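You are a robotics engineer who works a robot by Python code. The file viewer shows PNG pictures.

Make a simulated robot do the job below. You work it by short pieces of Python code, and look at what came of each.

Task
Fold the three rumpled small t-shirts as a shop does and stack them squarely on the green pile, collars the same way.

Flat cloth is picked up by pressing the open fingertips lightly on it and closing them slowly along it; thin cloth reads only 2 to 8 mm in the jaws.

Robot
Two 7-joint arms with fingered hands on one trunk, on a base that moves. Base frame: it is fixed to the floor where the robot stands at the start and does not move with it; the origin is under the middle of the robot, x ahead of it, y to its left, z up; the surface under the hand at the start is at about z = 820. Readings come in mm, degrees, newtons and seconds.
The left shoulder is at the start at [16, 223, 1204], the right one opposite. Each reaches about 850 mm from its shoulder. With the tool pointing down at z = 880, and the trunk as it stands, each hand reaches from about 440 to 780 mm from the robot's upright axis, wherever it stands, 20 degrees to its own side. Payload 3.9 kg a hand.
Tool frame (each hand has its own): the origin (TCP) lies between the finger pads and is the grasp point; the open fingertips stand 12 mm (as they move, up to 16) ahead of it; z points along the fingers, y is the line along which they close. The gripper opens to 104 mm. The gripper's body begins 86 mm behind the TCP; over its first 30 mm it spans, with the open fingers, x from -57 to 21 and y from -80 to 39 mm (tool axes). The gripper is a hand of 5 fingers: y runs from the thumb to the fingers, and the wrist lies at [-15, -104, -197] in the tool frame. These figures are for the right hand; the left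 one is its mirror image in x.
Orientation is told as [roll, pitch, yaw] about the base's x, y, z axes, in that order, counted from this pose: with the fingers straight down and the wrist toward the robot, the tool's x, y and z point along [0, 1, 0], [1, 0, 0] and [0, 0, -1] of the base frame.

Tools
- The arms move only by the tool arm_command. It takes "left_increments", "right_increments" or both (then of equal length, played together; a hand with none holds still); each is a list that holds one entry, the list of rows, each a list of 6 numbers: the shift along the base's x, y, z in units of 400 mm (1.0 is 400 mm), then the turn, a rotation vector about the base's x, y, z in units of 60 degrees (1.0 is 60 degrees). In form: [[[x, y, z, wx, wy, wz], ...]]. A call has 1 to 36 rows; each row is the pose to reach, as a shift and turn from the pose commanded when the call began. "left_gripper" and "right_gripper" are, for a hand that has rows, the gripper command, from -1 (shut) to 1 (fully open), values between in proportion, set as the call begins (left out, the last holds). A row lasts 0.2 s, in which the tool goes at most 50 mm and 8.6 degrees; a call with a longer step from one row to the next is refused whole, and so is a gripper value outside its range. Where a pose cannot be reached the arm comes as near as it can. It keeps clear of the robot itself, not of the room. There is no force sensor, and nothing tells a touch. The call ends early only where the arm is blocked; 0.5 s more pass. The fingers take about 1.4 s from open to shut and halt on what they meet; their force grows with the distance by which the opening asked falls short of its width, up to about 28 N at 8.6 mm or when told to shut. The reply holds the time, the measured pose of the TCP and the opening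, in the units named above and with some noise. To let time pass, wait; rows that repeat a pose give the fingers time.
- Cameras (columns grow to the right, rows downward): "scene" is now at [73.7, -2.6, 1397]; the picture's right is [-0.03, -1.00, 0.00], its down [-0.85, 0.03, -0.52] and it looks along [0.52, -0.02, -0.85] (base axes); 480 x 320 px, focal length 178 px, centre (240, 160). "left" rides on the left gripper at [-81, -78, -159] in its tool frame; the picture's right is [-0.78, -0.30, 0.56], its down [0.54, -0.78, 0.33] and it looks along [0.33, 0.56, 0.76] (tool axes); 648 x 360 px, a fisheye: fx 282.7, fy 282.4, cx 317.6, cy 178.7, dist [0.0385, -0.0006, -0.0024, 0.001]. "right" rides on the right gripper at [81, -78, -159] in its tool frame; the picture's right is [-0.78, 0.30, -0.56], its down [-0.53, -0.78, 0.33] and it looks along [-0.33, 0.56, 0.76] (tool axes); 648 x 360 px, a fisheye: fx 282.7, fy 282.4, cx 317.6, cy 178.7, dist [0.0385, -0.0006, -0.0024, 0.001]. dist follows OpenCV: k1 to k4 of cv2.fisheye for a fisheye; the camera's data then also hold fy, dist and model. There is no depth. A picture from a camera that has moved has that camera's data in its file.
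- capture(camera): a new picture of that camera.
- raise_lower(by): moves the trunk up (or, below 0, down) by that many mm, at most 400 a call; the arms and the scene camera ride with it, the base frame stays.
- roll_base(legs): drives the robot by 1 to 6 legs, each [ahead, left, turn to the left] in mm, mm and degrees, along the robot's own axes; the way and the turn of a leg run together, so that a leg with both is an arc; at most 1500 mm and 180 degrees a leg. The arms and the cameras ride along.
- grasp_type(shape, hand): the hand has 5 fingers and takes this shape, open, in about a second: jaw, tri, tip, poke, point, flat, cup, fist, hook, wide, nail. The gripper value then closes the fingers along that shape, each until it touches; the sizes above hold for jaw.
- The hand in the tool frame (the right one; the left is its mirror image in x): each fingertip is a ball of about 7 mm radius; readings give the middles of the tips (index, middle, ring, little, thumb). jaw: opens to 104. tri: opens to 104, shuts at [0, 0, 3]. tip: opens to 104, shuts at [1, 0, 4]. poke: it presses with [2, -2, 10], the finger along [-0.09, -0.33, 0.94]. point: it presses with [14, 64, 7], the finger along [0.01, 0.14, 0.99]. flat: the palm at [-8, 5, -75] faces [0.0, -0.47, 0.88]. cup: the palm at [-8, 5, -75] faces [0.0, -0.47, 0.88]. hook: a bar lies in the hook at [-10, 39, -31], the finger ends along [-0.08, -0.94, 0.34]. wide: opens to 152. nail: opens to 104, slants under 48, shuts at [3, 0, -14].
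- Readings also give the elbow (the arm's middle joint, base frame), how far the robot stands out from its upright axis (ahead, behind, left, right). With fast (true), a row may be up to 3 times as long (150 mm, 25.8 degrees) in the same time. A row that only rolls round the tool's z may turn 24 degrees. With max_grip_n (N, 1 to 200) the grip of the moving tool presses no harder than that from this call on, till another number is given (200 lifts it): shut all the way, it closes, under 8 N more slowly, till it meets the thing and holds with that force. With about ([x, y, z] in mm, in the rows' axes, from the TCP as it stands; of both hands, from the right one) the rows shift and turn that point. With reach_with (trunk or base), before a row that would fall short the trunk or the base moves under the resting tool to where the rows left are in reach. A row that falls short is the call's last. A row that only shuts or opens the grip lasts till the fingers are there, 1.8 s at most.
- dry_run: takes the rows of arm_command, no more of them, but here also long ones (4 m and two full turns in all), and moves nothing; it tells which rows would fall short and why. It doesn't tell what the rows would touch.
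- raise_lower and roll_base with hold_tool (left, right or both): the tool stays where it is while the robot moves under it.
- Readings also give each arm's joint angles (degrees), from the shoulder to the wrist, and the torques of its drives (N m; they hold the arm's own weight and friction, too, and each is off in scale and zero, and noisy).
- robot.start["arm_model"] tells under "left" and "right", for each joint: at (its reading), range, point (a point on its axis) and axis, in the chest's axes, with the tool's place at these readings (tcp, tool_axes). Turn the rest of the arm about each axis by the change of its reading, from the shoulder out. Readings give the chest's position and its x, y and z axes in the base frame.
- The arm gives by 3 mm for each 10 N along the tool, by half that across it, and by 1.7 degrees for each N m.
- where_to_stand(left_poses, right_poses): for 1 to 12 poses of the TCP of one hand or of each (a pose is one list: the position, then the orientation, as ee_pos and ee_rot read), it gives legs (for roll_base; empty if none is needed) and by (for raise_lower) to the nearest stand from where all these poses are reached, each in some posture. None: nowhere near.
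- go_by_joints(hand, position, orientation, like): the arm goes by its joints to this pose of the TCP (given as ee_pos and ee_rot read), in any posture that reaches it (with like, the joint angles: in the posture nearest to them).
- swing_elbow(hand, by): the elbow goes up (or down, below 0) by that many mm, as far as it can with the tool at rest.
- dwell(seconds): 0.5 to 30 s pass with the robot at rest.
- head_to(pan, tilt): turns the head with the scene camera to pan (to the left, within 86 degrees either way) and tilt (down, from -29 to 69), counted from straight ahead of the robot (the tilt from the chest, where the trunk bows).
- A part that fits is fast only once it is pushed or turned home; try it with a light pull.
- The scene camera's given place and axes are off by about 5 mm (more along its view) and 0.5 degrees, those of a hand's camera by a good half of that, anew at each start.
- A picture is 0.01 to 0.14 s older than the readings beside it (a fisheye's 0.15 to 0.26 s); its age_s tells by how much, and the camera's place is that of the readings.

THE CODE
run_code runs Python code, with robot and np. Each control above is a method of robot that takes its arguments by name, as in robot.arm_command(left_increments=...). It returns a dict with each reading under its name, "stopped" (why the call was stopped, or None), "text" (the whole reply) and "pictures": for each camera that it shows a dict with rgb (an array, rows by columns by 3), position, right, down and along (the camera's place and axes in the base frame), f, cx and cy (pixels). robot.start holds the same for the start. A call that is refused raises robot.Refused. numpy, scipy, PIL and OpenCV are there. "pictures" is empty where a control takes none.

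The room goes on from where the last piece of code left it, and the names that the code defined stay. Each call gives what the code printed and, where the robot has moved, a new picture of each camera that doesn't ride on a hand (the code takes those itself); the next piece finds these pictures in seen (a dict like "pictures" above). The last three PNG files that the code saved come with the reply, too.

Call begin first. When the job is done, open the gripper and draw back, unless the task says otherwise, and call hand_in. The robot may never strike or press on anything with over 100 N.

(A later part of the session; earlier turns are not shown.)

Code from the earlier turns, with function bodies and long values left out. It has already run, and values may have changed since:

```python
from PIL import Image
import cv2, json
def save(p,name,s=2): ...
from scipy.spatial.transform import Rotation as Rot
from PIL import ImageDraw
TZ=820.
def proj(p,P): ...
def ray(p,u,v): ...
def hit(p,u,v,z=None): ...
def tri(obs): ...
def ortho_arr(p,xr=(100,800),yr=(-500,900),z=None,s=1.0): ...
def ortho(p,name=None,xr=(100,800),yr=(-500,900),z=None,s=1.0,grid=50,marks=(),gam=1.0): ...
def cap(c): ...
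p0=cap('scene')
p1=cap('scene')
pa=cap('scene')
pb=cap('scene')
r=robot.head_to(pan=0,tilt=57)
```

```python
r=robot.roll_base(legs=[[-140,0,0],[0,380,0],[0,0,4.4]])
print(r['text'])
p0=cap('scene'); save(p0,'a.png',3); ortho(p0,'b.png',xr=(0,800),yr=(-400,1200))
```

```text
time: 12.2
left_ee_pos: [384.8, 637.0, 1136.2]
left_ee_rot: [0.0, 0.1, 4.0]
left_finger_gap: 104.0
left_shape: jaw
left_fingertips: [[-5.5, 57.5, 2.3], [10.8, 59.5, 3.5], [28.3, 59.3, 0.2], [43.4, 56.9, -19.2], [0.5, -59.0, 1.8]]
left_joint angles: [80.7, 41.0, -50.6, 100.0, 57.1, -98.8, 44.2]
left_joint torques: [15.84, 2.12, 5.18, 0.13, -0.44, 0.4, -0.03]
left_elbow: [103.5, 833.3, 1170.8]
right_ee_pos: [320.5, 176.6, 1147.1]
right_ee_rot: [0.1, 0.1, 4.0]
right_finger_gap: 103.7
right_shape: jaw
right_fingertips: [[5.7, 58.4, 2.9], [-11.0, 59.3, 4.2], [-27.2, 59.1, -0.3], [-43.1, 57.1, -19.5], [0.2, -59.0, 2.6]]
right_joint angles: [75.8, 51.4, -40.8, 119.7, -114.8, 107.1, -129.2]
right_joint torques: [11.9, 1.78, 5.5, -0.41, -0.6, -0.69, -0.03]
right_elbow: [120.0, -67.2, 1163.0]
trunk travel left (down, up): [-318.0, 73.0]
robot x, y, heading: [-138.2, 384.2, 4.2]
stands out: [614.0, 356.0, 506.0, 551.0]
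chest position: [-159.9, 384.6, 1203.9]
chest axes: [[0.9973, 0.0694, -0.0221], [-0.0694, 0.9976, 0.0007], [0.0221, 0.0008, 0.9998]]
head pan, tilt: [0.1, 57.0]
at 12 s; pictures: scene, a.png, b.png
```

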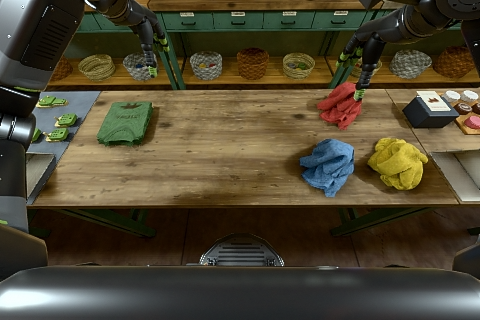

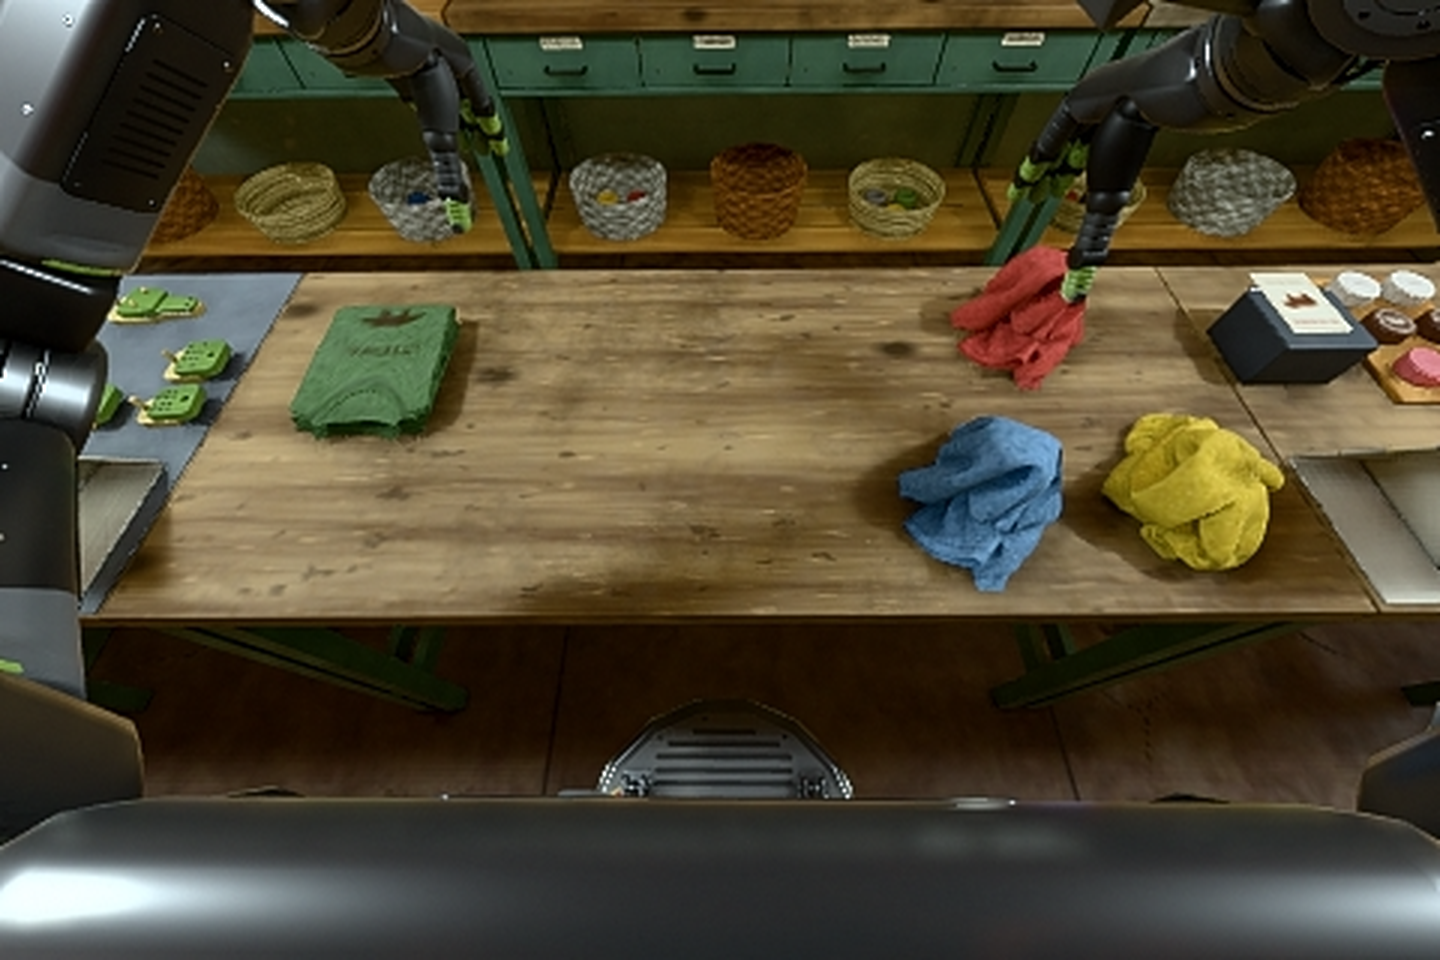

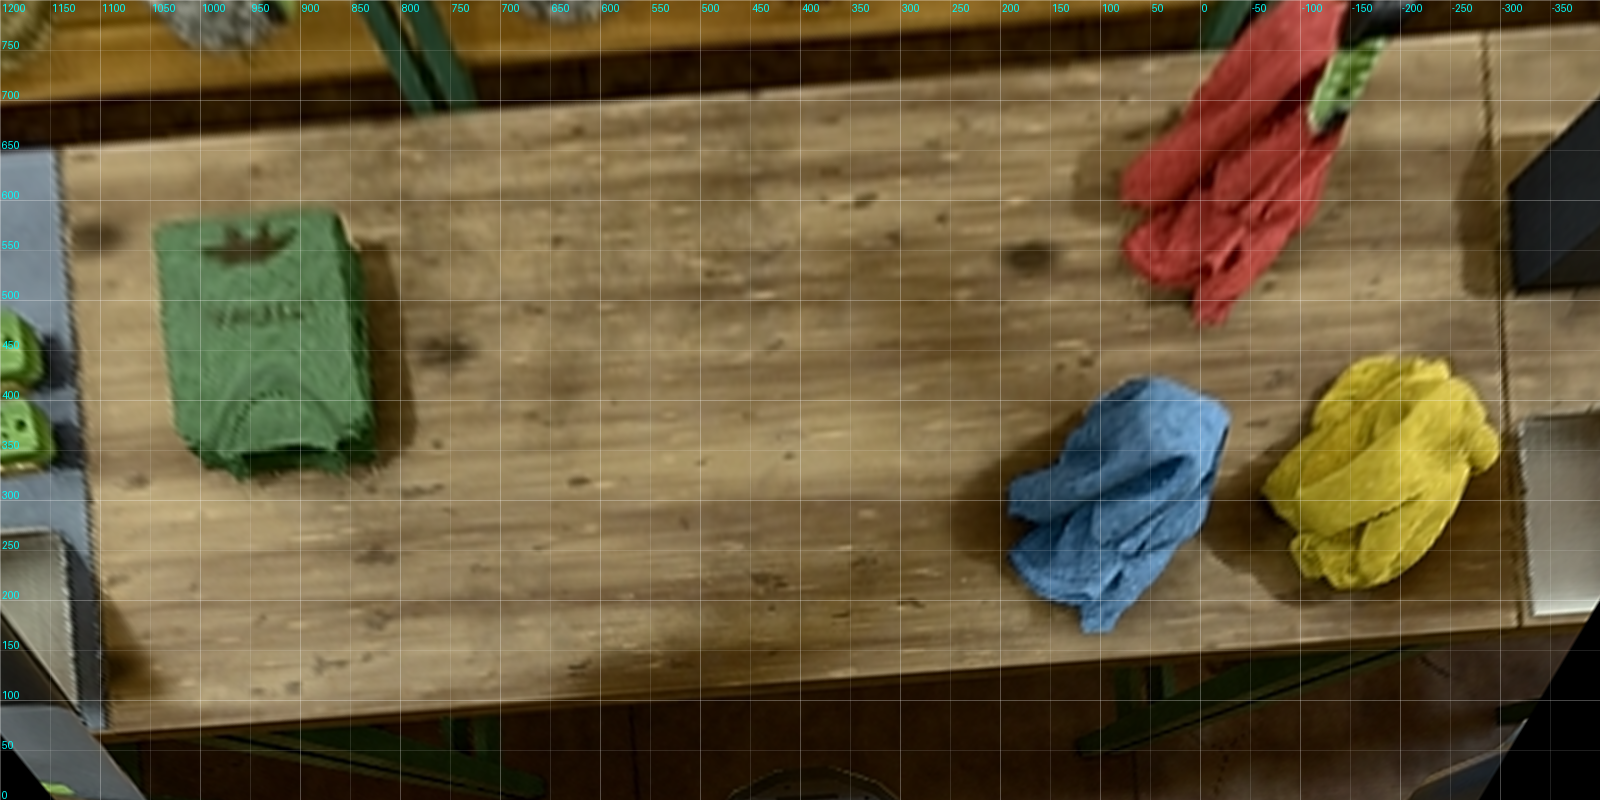

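```python
TH=np.radians(4.4); RW=Rot.from_euler('z',TH).as_matrix()   # base = RW @ W
R0=np.array([[0,1,0],[1,0,0],[0,0,-1.]]).T
def toW(v): return RW.T@np.asarray(v,float)
def toB(v): return RW@np.asarray(v,float)
def picW(p):
    q=dict(p)
    for k in ('position','right','down','along'): q[k]=toW(p[k])
    return q
def cap(c): return picW(robot.capture(camera=c)['pictures'][c])
def ori(roll=0,pitch=0,yaw=0): return Rot.from_euler('xyz',[roll,pitch,yaw],degrees=True).as_matrix()@R0
def rpy(R): return Rot.from_matrix(R@R0.T).as_euler('xyz',degrees=True)
def meas(r,h):
    return toW(r[h+'_ee_pos']), RW.T@ori(*r[h+'_ee_rot'])
CMD={}; LAST={'r':None}; GR={'left':1.,'right':1.}
def sync(r,hands=('left','right')):
    LAST['r']=r
    for h in hands: CMD[h]=meas(r,h)
def st(r=None):
    r=r or LAST['r']
    for h in ('left','right'):
        P,R=meas(r,h); print(h,P.round(1),rpy(R).round(1),'gap',r[h+'_finger_gap'],'err',(P-CMD[h][0]).round(1),'q',r[h+'_joint angles'],'elb',toW(r[h+'_elbow']).round())
    b=r['robot x, y, heading']; print('base',toW([b[0],b[1],0]).round()[:2],round(b[2]-4.4,1),'chest',toW(r['chest position']).round(),'t',r['time'],'stopped',r['stopped'])
def row(h,P,R,frm=None):
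    P0,R0_=frm or CMD[h]
    return list(toB(np.asarray(P,float)-P0)/400)+list(toB(Rot.from_matrix(R@R0_.T).as_rotvec(degrees=True))/60)
def interp(a,b,t):
    rv=Rot.from_matrix(b[1]@a[1].T).as_rotvec()
    return (a[0]+(b[0]-a[0])*t, Rot.from_rotvec(rv*t).as_matrix()@a[1])
def plan(paths,step=40,astep=7.5):
    # paths: {hand:[(P,R or None),...]} equal length
    cur={h:CMD[h] for h in paths}; out={h:[] for h in paths}
    n=len(next(iter(paths.values())))
    for i in range(n):
        tg={}
        for h in paths:
            P,R=paths[h][i]; tg[h]=(cur[h][0] if P is None else np.asarray(P,float), cur[h][1] if R is None else R)
        k=1
        for h in paths:
            k=max(k,int(np.ceil(np.linalg.norm(tg[h][0]-cur[h][0])/step-1e-6)),int(np.ceil(np.degrees(Rot.from_matrix(tg[h][1]@cur[h][1].T).magnitude())/astep-1e-6)))
        for j in range(1,k+1):
            for h in paths: out[h].append(interp(cur[h],tg[h],j/k))
        cur=tg
    return out
class Stop(Exception): pass
def play(out,lg=None,rg=None,strict=True,**kw):
    n=len(next(iter(out.values()))); i=0
    while i<n:
        j=min(n,i+36)
        # keep the total turn of a call under 170 degrees
        for k in range(i,j):
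            if any(Rot.from_matrix(out[h][k][1]@CMD[h][1].T).magnitude()>np.radians(165) for h in out): j=k; break
        a={}
        for h in out: a[h+'_increments']=[[row(h,*x) for x in out[h][i:j]]]
        if i==0:
            if lg is not None: a['left_gripper']=lg; GR['left']=lg
            if rg is not None: a['right_gripper']=rg; GR['right']=rg
        r=robot.arm_command(**a,**kw); LAST['r']=r
        if r['stopped']:
            sync(r,list(out)); print('STOPPED:',r['stopped'])
            if strict: st(r); raise Stop(r['stopped'])
            return r
        for h in out: CMD[h]=out[h][j-1]
        i=j
    return r
def mv(L=None,R=None,lg=None,rg=None,step=40,astep=7.5,strict=True,**kw):
    paths={}
    for h,p in (('left',L),('right',R)):
        if p is not None: paths[h]=p if isinstance(p,list) else [p]
    n=max([len(p) for p in paths.values()]+[1])
    if lg is not None and 'left' not in paths: paths['left']=[(None,None)]
    if rg is not None and 'right' not in paths: paths['right']=[(None,None)]
    for h in paths: paths[h]=paths[h]+[(None,None)]*(n-len(paths[h]))
    return play(plan(paths,step,astep),lg,rg,strict,**kw)
def mv1(h,p,g=None,**kw):
    return mv(L=p,lg=g,**kw) if h=='left' else mv(R=p,rg=g,**kw)
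def dry(L=None,R=None):
    a={}
    for h,p in (('left',L),('right',R)):
        if p is not None:
            p=p if isinstance(p,list) else [p]
            a[h+'_increments']=[[row(h,*x) for x in p]]
    return robot.dry_run(**a)
sync(r); st()
d=dry(L=([250,500,825],ori())); print(d.keys()); print(d['text'])
d=dry(L=([660,500,825],ori())); print(d['text'])
d=dry(L=([150,500,825],ori())); print(d['text'])
p0=cap('scene'); ortho(p0,'b.png',xr=(50,850),yr=(-400,1200))
```

```text
left [ 432.5  605.6 1136.2] [ 0.   0.1 -0.4] gap 104.0 err [0. 0. 0.] q [80.7, 41.0, -50.6, 100.0, 57.1, -98.8, 44.2] elb [ 167.  823. 1171.]
right [ 333.1  151.5 1147.1] [ 0.1  0.1 -0.4] gap 103.7 err [0. 0. 0.] q [75.8, 51.4, -40.8, 119.7, -114.8, 107.1, -129.2] elb [ 114.  -76. 1163.]
base [-108.  394.] -0.2 chest [-130.  396. 1204.] t 12.2 stopped None
dict_keys(['stopped', 'text', 'every row is in reach', 'left fingertips at the last pose, as now bent (base frame)', 'pictures'])
every row is in reach
left fingertips at the last pose, as now bent (base frame): [[267.0, 516.0, 823.0], [267.0, 533.0, 822.0], [266.0, 550.0, 826.0], [262.0, 565.0, 845.0], [150.0, 513.0, 824.0]]
left hand would fall short: row 1 (row 1: the arm is stretched; short by 61.0 mm and 0.0 degrees; the last pose is in reach with the trunk moved by -200.0 mm; with reach_with the robot looks for a place from which the rows are in reach)
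left fingertips at the last pose, as now bent (base frame): [[676.0, 548.0, 823.0], [676.0, 565.0, 822.0], [675.0, 582.0, 826.0], [671.0, 597.0, 845.0], [559.0, 545.0, 824.0]]
every row is in reach
left fingertips at the last pose, as now bent (base frame): [[167.0, 509.0, 823.0], [167.0, 526.0, 822.0], [167.0, 543.0, 826.0], [163.0, 558.0, 845.0], [50.0, 506.0, 824.0]]
at 12 s; pictures: scene, b.png
```

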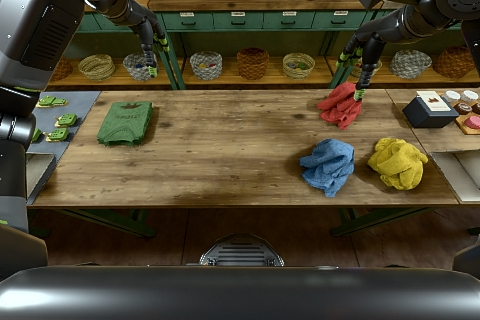

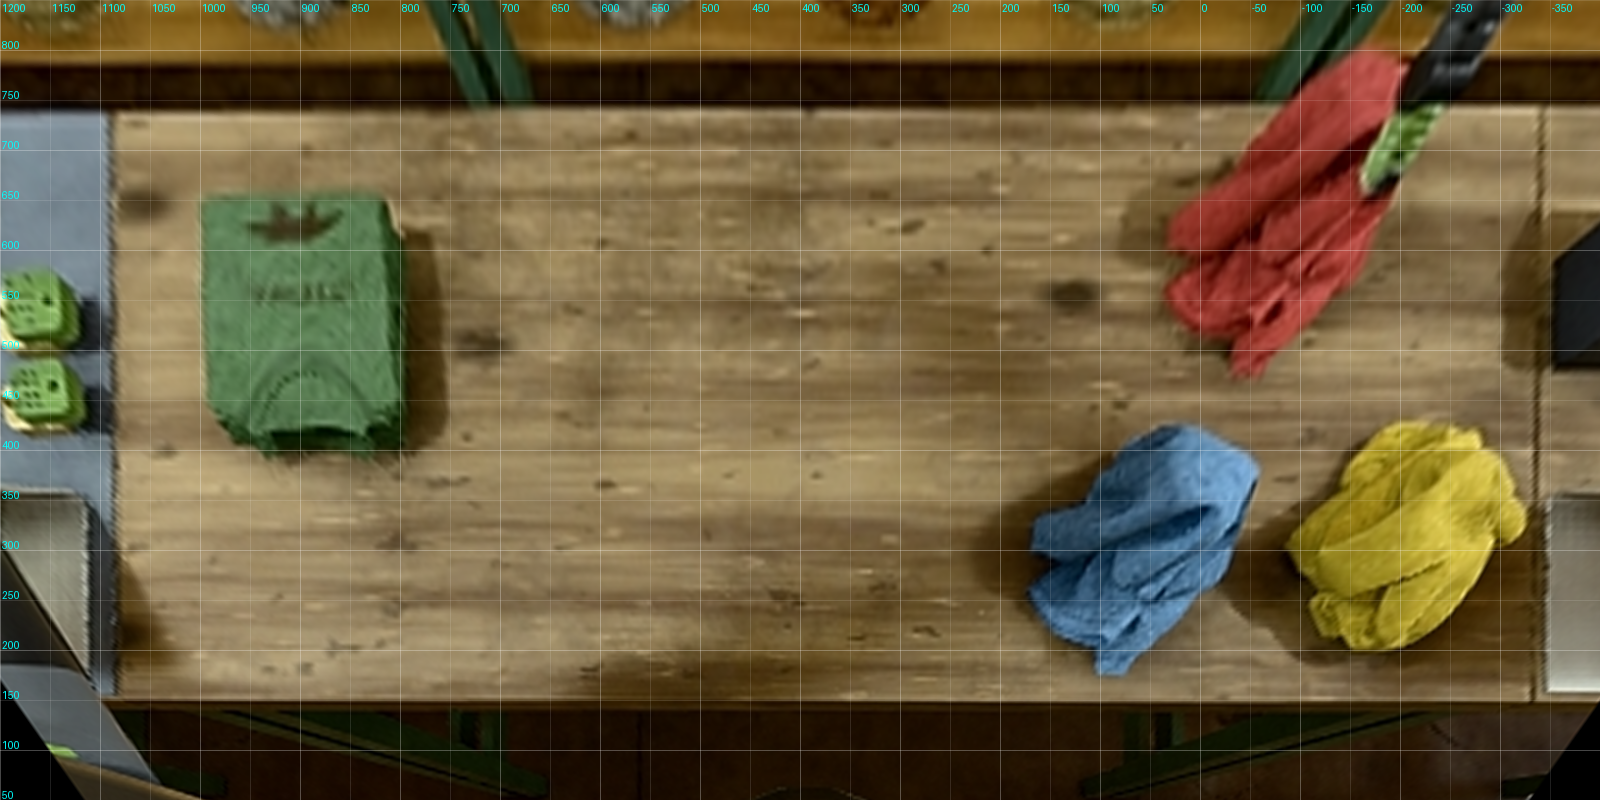

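```python
print(dry(L=([470,900,1020],ori(-10,10,20)))['text'])
r=mv(L=([470,900,1020],ori(-10,10,20))); st()
pg1=cap('left'); save(pg1,'a.png',2); ortho(pg1,'b.png',xr=(350,700),yr=(720,1070),z=850,s=2.5)
```

```text
every row is in reach
left fingertips at the last pose, as now bent (base frame): [[452.0, 951.0, 1009.0], [445.0, 966.0, 1005.0], [439.0, 983.0, 1005.0], [431.0, 999.0, 1022.0], [344.0, 909.0, 1029.0]]
left [ 465.6  897.3 1021. ] [-10.1  10.1  19.9] gap 104.0 err [-4.4 -2.7  1. ] q [68.3, 56.6, -42.3, 62.1, 65.0, -79.6, 20.6] elb [  92.  881. 1144.]
right [ 332.7  151.4 1147.2] [ 0.1  0.1 -0.4] gap 103.7 err [-0.4 -0.1  0.1] q [75.6, 51.5, -40.8, 119.7, -114.9, 107.0, -129.2] elb [ 114.  -76. 1163.]
base [-108.  394.] -0.2 chest [-130.  398. 1205.] t 14.9 stopped None
at 15 s; pictures: scene, a.png, b.png
```

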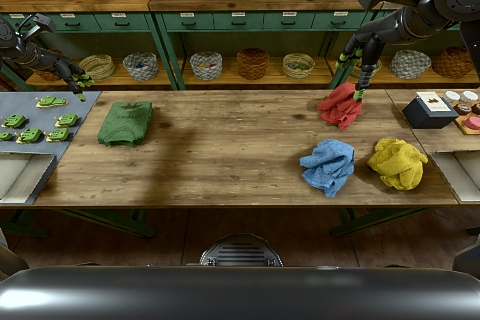

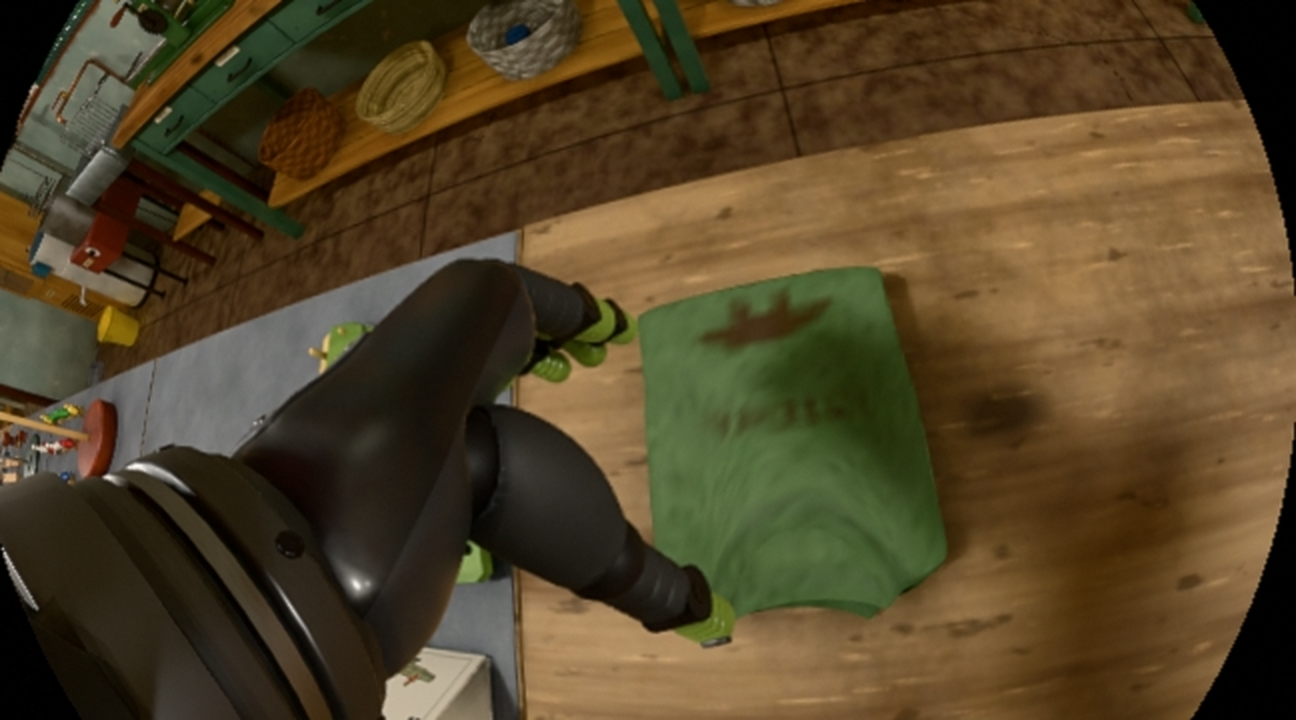

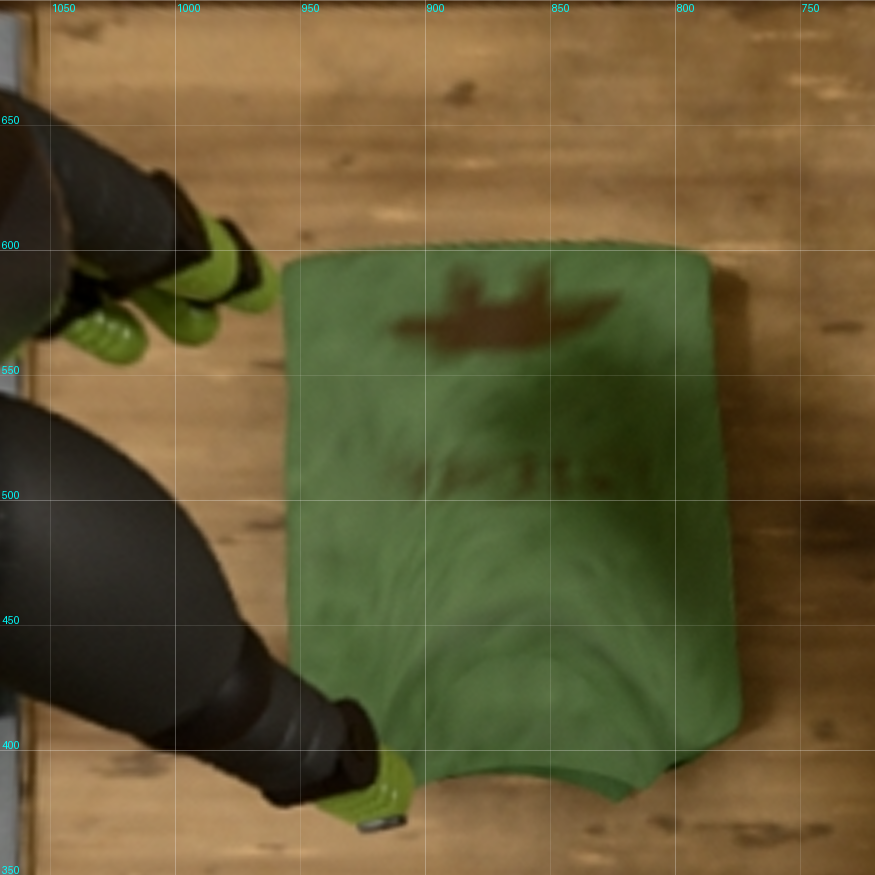

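```python
def settle(t=0.6):
    r=robot.dwell(seconds=t); LAST['r']=r; return r
settle(); st()
pg1=cap('left'); ortho(pg1,'a.png',xr=(350,700),yr=(720,1070),z=850,s=2.5)
tgt=([330,760,940],ori(0,-20,60))
print(dry(L=tgt)['text'])
r=mv(L=tgt); settle(); st()
pg2=cap('left'); save(pg2,'b.png',2)
```

```text
left [ 465.5  897.5 1021.1] [-10.1  10.1  20. ] gap 104.0 err [-4.5 -2.5  1.1] q [68.3, 56.6, -42.2, 62.1, 65.0, -79.6, 20.6] elb [  92.  881. 1144.]
right [ 332.6  151.4 1147.2] [ 0.1  0.1 -0.4] gap 103.7 err [-0.5 -0.1  0.1] q [75.6, 51.5, -40.8, 119.7, -114.9, 107.0, -129.2] elb [ 114.  -76. 1163.]
base [-108.  394.] -0.2 chest [-130.  398. 1205.] t 15.5 stopped None
every row is in reach
left fingertips at the last pose, as now bent (base frame): [[298.0, 831.0, 958.0], [283.0, 839.0, 957.0], [268.0, 846.0, 961.0], [250.0, 844.0, 978.0], [245.0, 734.0, 919.0]]
left [328.9 760.  941.6] [  0.1 -19.9  60. ] gap 104.0 err [-1.1  0.   1.6] q [65.5, 58.5, -82.0, 122.3, 21.2, -115.0, 114.3] elb [  83.  886. 1124.]
right [ 332.3  151.2 1146.7] [ 0.1  0.1 -0.4] gap 103.7 err [-0.8 -0.3 -0.4] q [75.9, 51.4, -40.8, 119.5, -114.7, 107.2, -129.2] elb [ 115.  -77. 1161.]
base [-108.  394.] -0.2 chest [-130.  397. 1203.] t 19.1 stopped None
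at 19 s; pictures: scene, a.png, b.png
```

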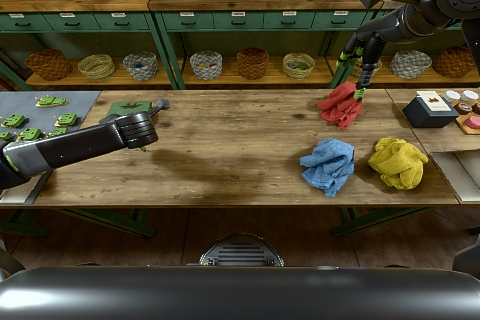

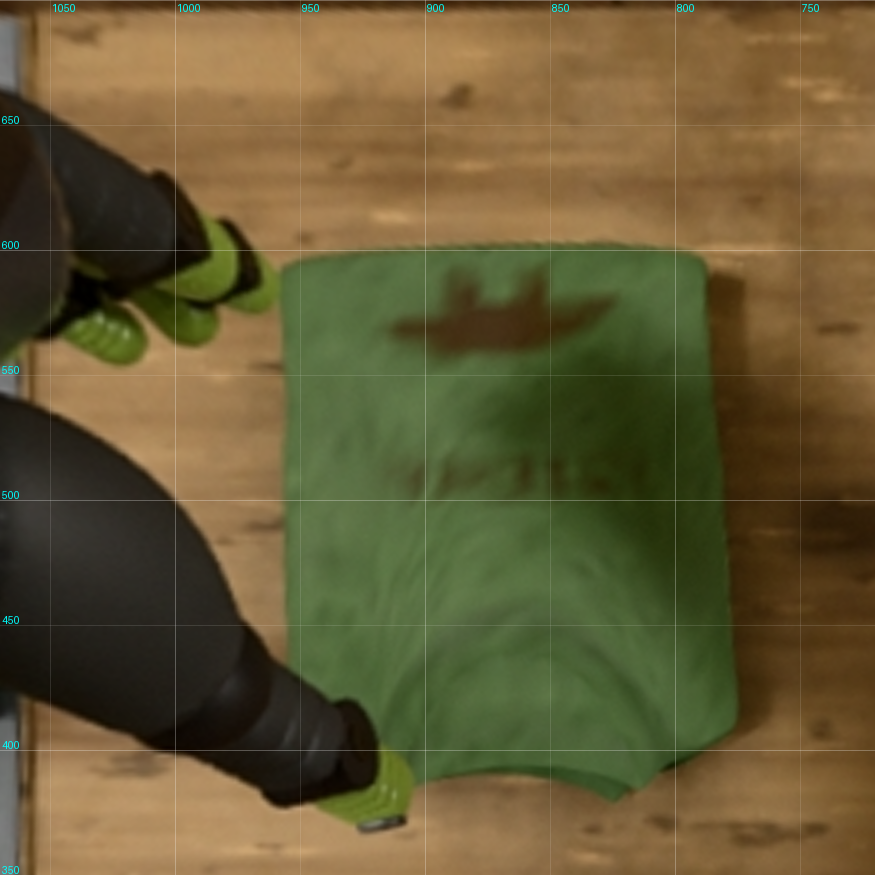

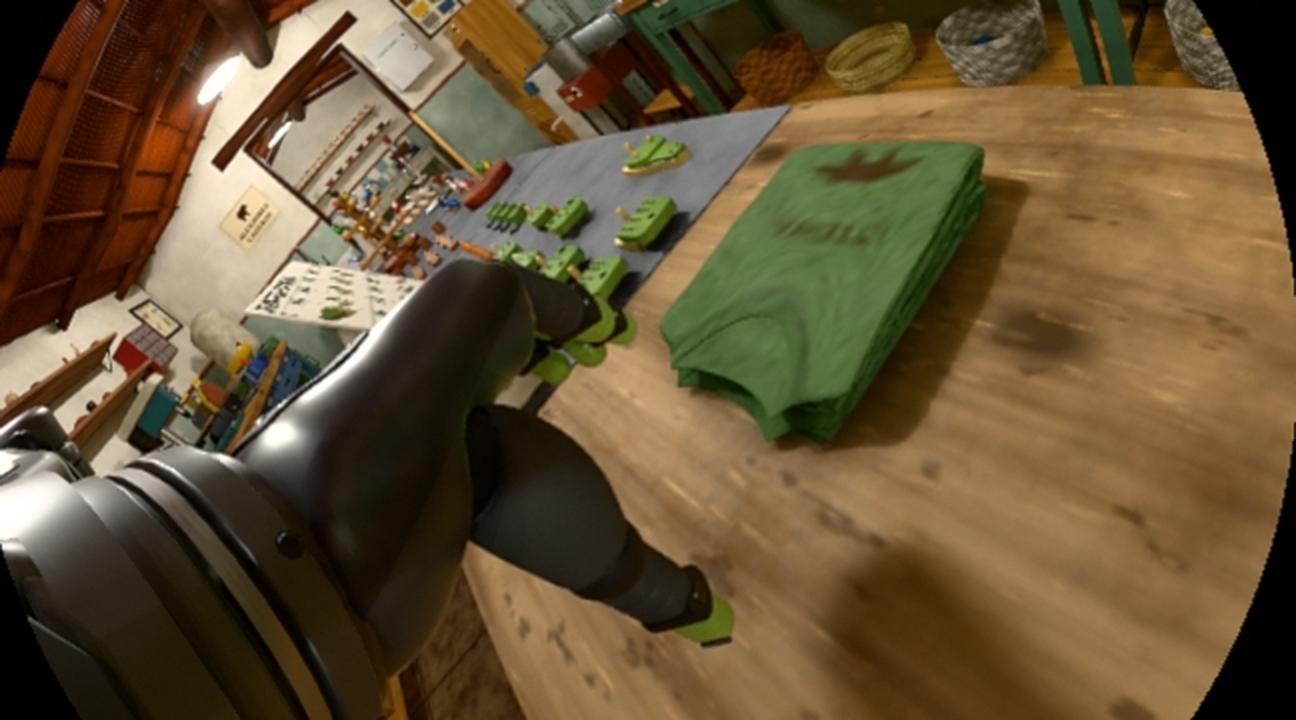

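```python
print(tri([(pg1,878/2,268/2),(pg2,980/2,146/2)]))
print(tri([(pg1,946/2,558/2),(pg2,838/2,400/2)]))
print(tri([(pg1,765/2,326/2),(pg2,870/2,168/2),(p0,392/3,318/3)]))
print(tri([(pg1,1000/2,412/2),(pg2,1040/2,337/2),(p0,492/3,375/3)]))
ims=[ortho(p,None,xr=(350,650),yr=(720,1020),z=862,s=2) for p in (pg1,pg2,p0)]
def hcat(ims,name=None):
    W=sum(i.width for i in ims); H=max(i.height for i in ims); o=Image.new('RGB',(W,H)); x=0
    for i in ims: o.paste(i,(x,0)); x+=i.width
    if name: o.save(name)
    return o
hcat(ims,'a.png')
```

```text
(array([592.86403289, 788.54666811, 856.6794509 ]), [np.float64(1.2782453938958471), np.float64(1.2781733551530647)])
(array([407.43336071, 776.17604796, 855.96491383]), [np.float64(2.327559273370381), np.float64(2.3274662090199976)])
(array([569.17466515, 865.4250175 , 859.49848023]), [np.float64(3.3263690591448527), np.float64(4.877219140346359), np.float64(6.617344104562903)])
(array([494.31498315, 718.79923589, 823.39470376]), [np.float64(1.3302513864293453), np.float64(4.22933373845994), np.float64(4.483478838741023)])
at 19 s; pictures: a.png
```

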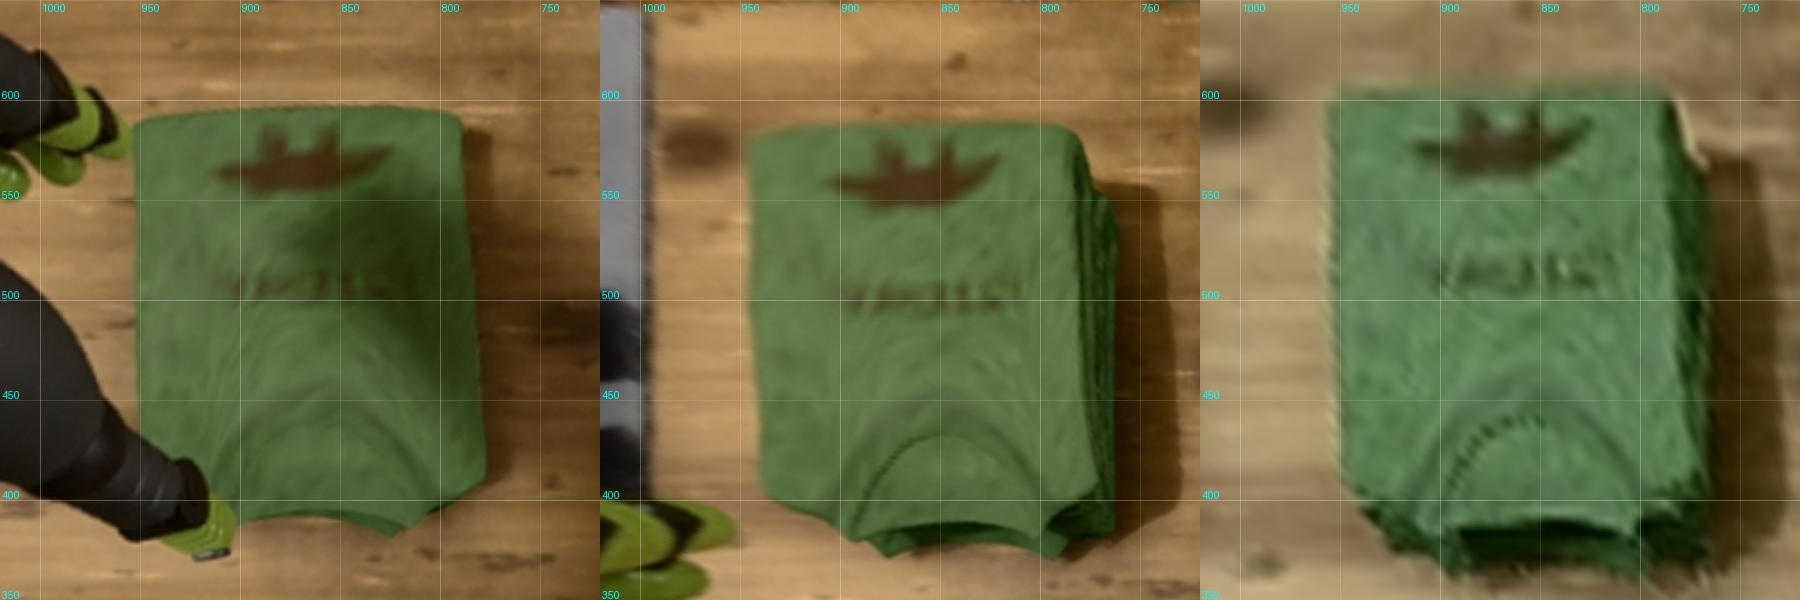

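```python
PARK_L=([380,680,1130],ori()); PARK_R=([380,110,1130],ori())
r=mv(L=PARK_L,R=([320,20,1060],ori(5,15,-10))); settle(); st()
pb1=cap('right'); save(pb1,'a.png',2); ortho(pb1,'b.png',xr=(120,520),yr=(-150,250),z=860,s=2.5)
```

```text
left [ 379.6  677.7 1131.8] [-0.1  0.2  0.3] gap 104.0 err [-0.4 -2.3  1.8] q [89.3, 61.4, -64.0, 110.5, 70.3, -88.2, 46.0] elb [  85.  899. 1210.]
right [ 317.4   19.7 1059.1] [ 4.9 15.  -9.8] gap 103.7 err [-2.6 -0.3 -0.9] q [61.7, 71.1, -41.0, 108.0, -104.1, 93.2, -138.7] elb [  17. -134. 1158.]
base [-108.  394.] -0.2 chest [-131.  396. 1206.] t 22.7 stopped None
at 23 s; pictures: scene, a.png, b.png
```

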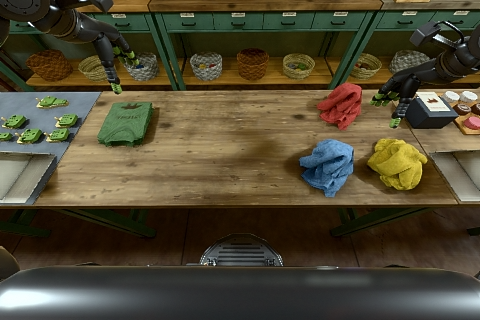

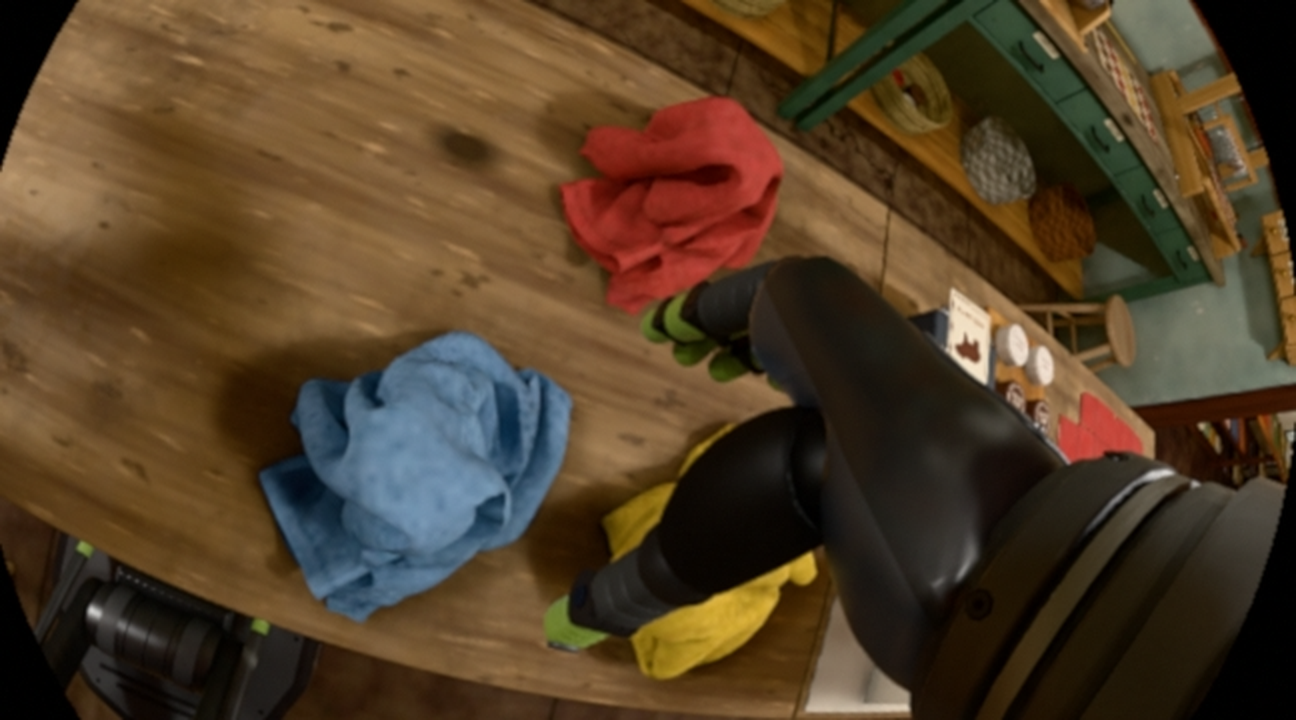

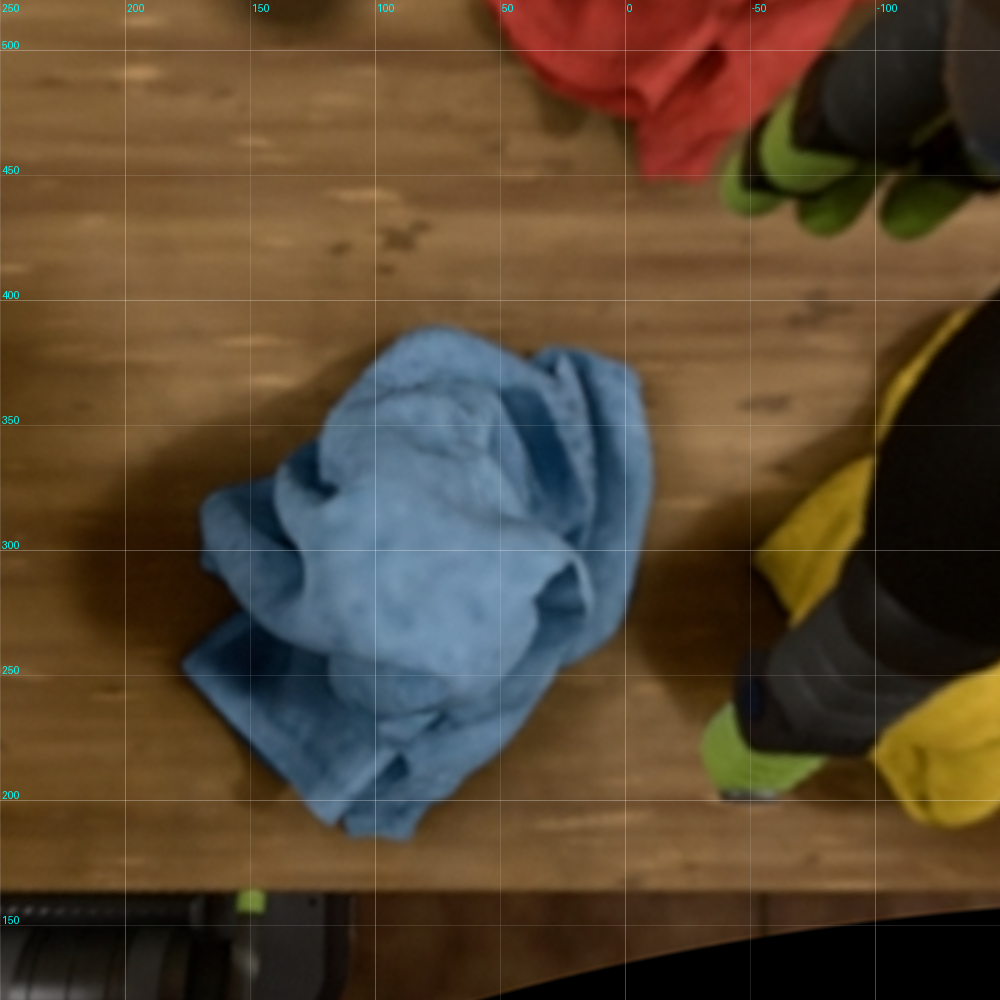

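```python
def resync(hands=('left','right')):
    r=settle(0.5); sync(r,hands); return r
r=mv(L=([400,560,860],ori()),R=PARK_R); resync(); 
for z in [845,840,837,834,832,830,828,826]:
    r=mv(L=([400,560,z],ori())); r=settle(0.5)
    P,_=meas(r,'left'); print(z,P.round(1),r['left_joint torques'],[t[2] for t in r['left_fingertips']],r['left_finger_gap'])
    if P[2]-z>2.5: break
r=mv(L=([400,560,900],ori()))
```

```text
845 [398.6 559.4 845.2] [14.19, 3.85, 6.2, 1.98, -0.52, 0.17, 0.0] [2.3, 3.5, 0.2, -19.2, 1.8] 104.0
840 [397.5 560.4 839.9] [13.96, 3.57, 5.94, 1.93, -0.48, 0.16, -0.02] [2.3, 3.5, 0.2, -19.2, 1.8] 104.0
837 [398.6 560.6 836.1] [13.95, 3.72, 6.58, 2.16, -0.52, 0.24, 0.0] [2.3, 3.5, 0.2, -19.2, 1.8] 104.0
834 [399.5 559.2 834. ] [13.67, 3.74, 6.17, 2.02, -0.49, 0.2, -0.06] [2.3, 3.5, 0.2, -19.2, 1.8] 104.0
832 [399.9 560.  832.6] [14.18, 3.35, 5.96, 2.28, -0.5, 0.16, -0.08] [2.3, 3.5, 0.2, -19.2, 1.8] 104.0
830 [399.  560.2 830.9] [12.34, 4.75, 4.96, 1.66, -0.37, 0.01, -0.03] [2.3, 3.5, 0.2, -19.2, 1.8] 104.0
828 [398.7 560.1 831. ] [11.8, 4.93, 4.83, 1.35, -0.24, -0.22, 0.0] [2.3, 3.5, 0.2, -19.2, 1.8] 103.9
at 35 s; pictures: scene
```

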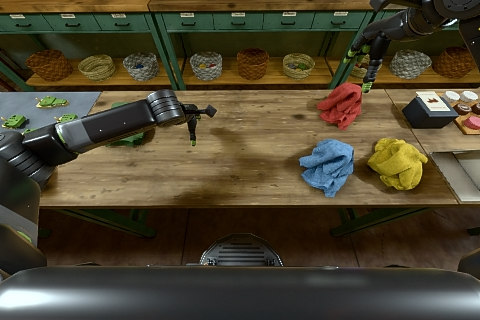

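```python
r=mv(L=PARK_L,R=([295,85,980],ori(0,0,0)),rg=0.6)
r=mv(R=([295,85,885],None),step=20); settle()
pr=cap('right'); save(pr,'a.png',2)
r=mv(rg=-1); st()
r=mv(R=[([295,85,1000],None),([380,220,1200],ori(0,-25,10))],step=30); settle(1); st()
ps=cap('scene'); save(ps,'b.png',3)
```

```text
left [ 381.   680.6 1129.9] [0.1 0.1 0.2] gap 103.6 err [ 1.   0.6 -0.1] q [89.8, 61.4, -64.7, 110.0, 70.3, -87.7, 45.6] elb [  83.  894. 1208.]
right [294.3  86.7 887.1] [-0.2  0.1  0. ] gap 71.1 err [-0.7  1.7  2.1] q [36.0, 73.8, -53.4, 126.1, -142.0, 61.4, -122.3] elb [ -22. -138. 1123.]
base [-108.  394.] -0.2 chest [-131.  396. 1204.] t 39.9 stopped None
left [ 382.7  680.9 1129.7] [0.1 0.2 0.2] gap 103.6 err [ 2.7  0.9 -0.3] q [89.8, 61.4, -64.6, 110.0, 70.3, -87.7, 45.6] elb [  86.  896. 1208.]
right [ 378.5  223.6 1203.1] [ -0.2 -24.8  10.2] gap 0.2 err [-1.5  3.6  3.1] q [77.6, 46.7, -43.6, 124.6, -130.8, 90.1, -130.7] elb [ 137.  -58. 1163.]
base [-108.  394.] -0.2 chest [-131.  397. 1204.] t 44.0 stopped None
at 44 s; pictures: scene, a.png, b.png
```

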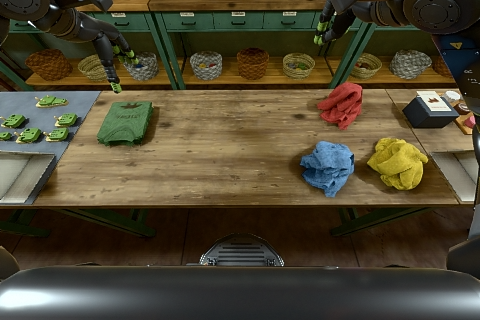

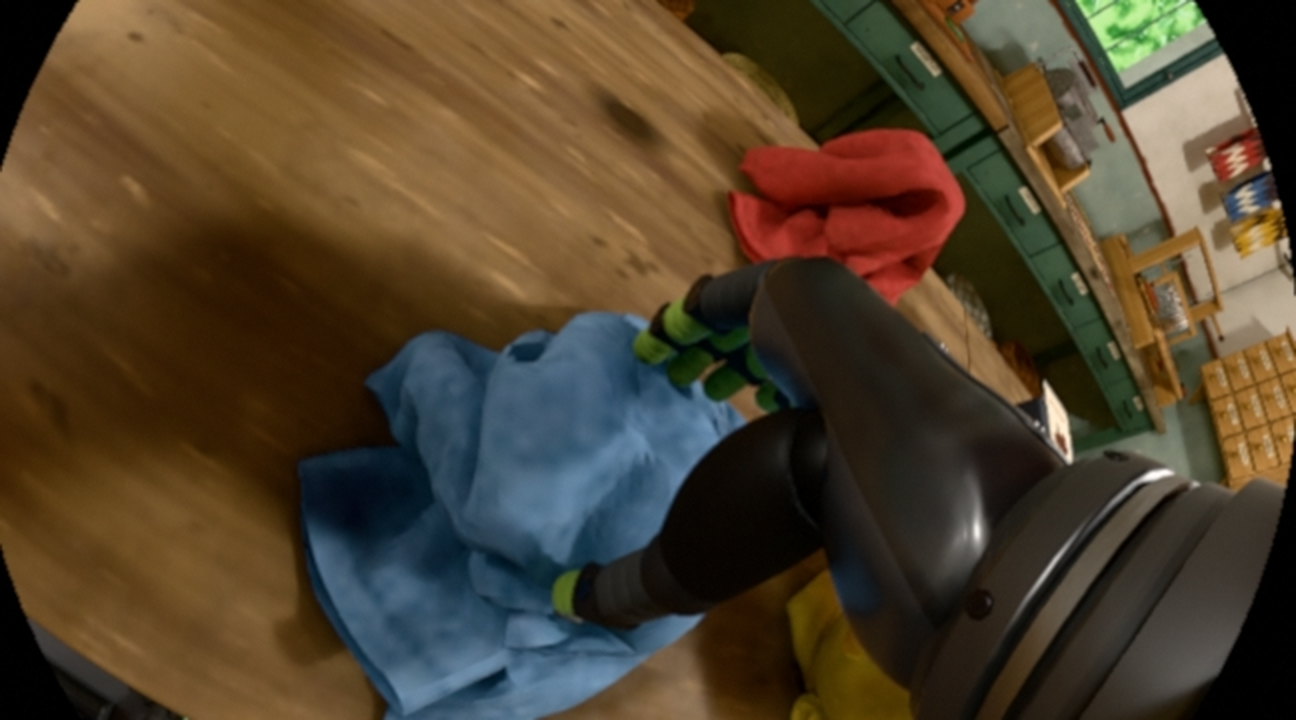

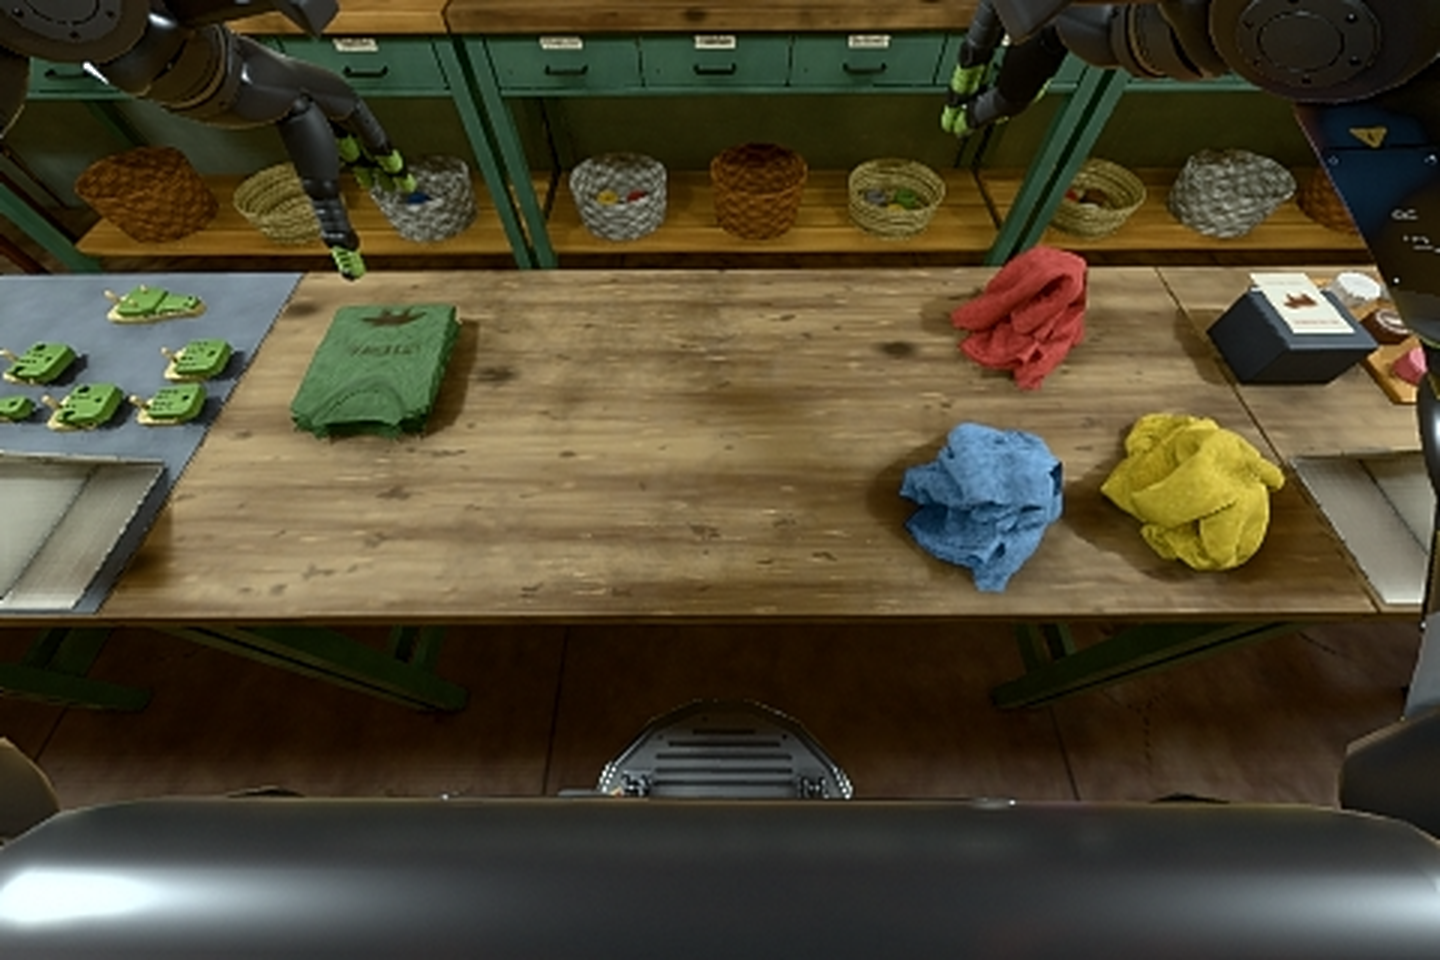

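```python
def grip(lg=None,rg=None,n=8,**kw):
    out={}
    if lg is not None: out['left']=[CMD['left']]*n
    if rg is not None: out['right']=[CMD['right']]*n
    r=play(out,lg,rg,**kw)
    print('gaps',r['left_finger_gap'],r['right_finger_gap'],'t',r['time']); return r
r=mv(R=([228,142,930],ori(0,0,43)),rg=0.3); resync(['right'])
r=mv(R=([228,142,880],ori(0,0,43)),step=20); settle(); st()
pr=cap('right'); save(pr,'a.png',2)
```

```text
left [ 381.9  680.4 1129.4] [0.1 0.1 0.2] gap 103.6 err [ 1.9  0.4 -0.6] q [90.1, 61.3, -64.5, 109.9, 70.4, -88.0, 45.5] elb [  84.  897. 1207.]
right [230.3 141.2 881.5] [-0.1  0.1 43.3] gap 66.6 err [ 2.3 -0.8  1.5] q [36.7, 80.4, -58.3, 129.6, -115.6, 41.4, -172.3] elb [ -45. -148. 1150.]
base [-108.  394.] -0.2 chest [-130.  396. 1202.] t 48.8 stopped None
at 49 s; pictures: scene, a.png
```

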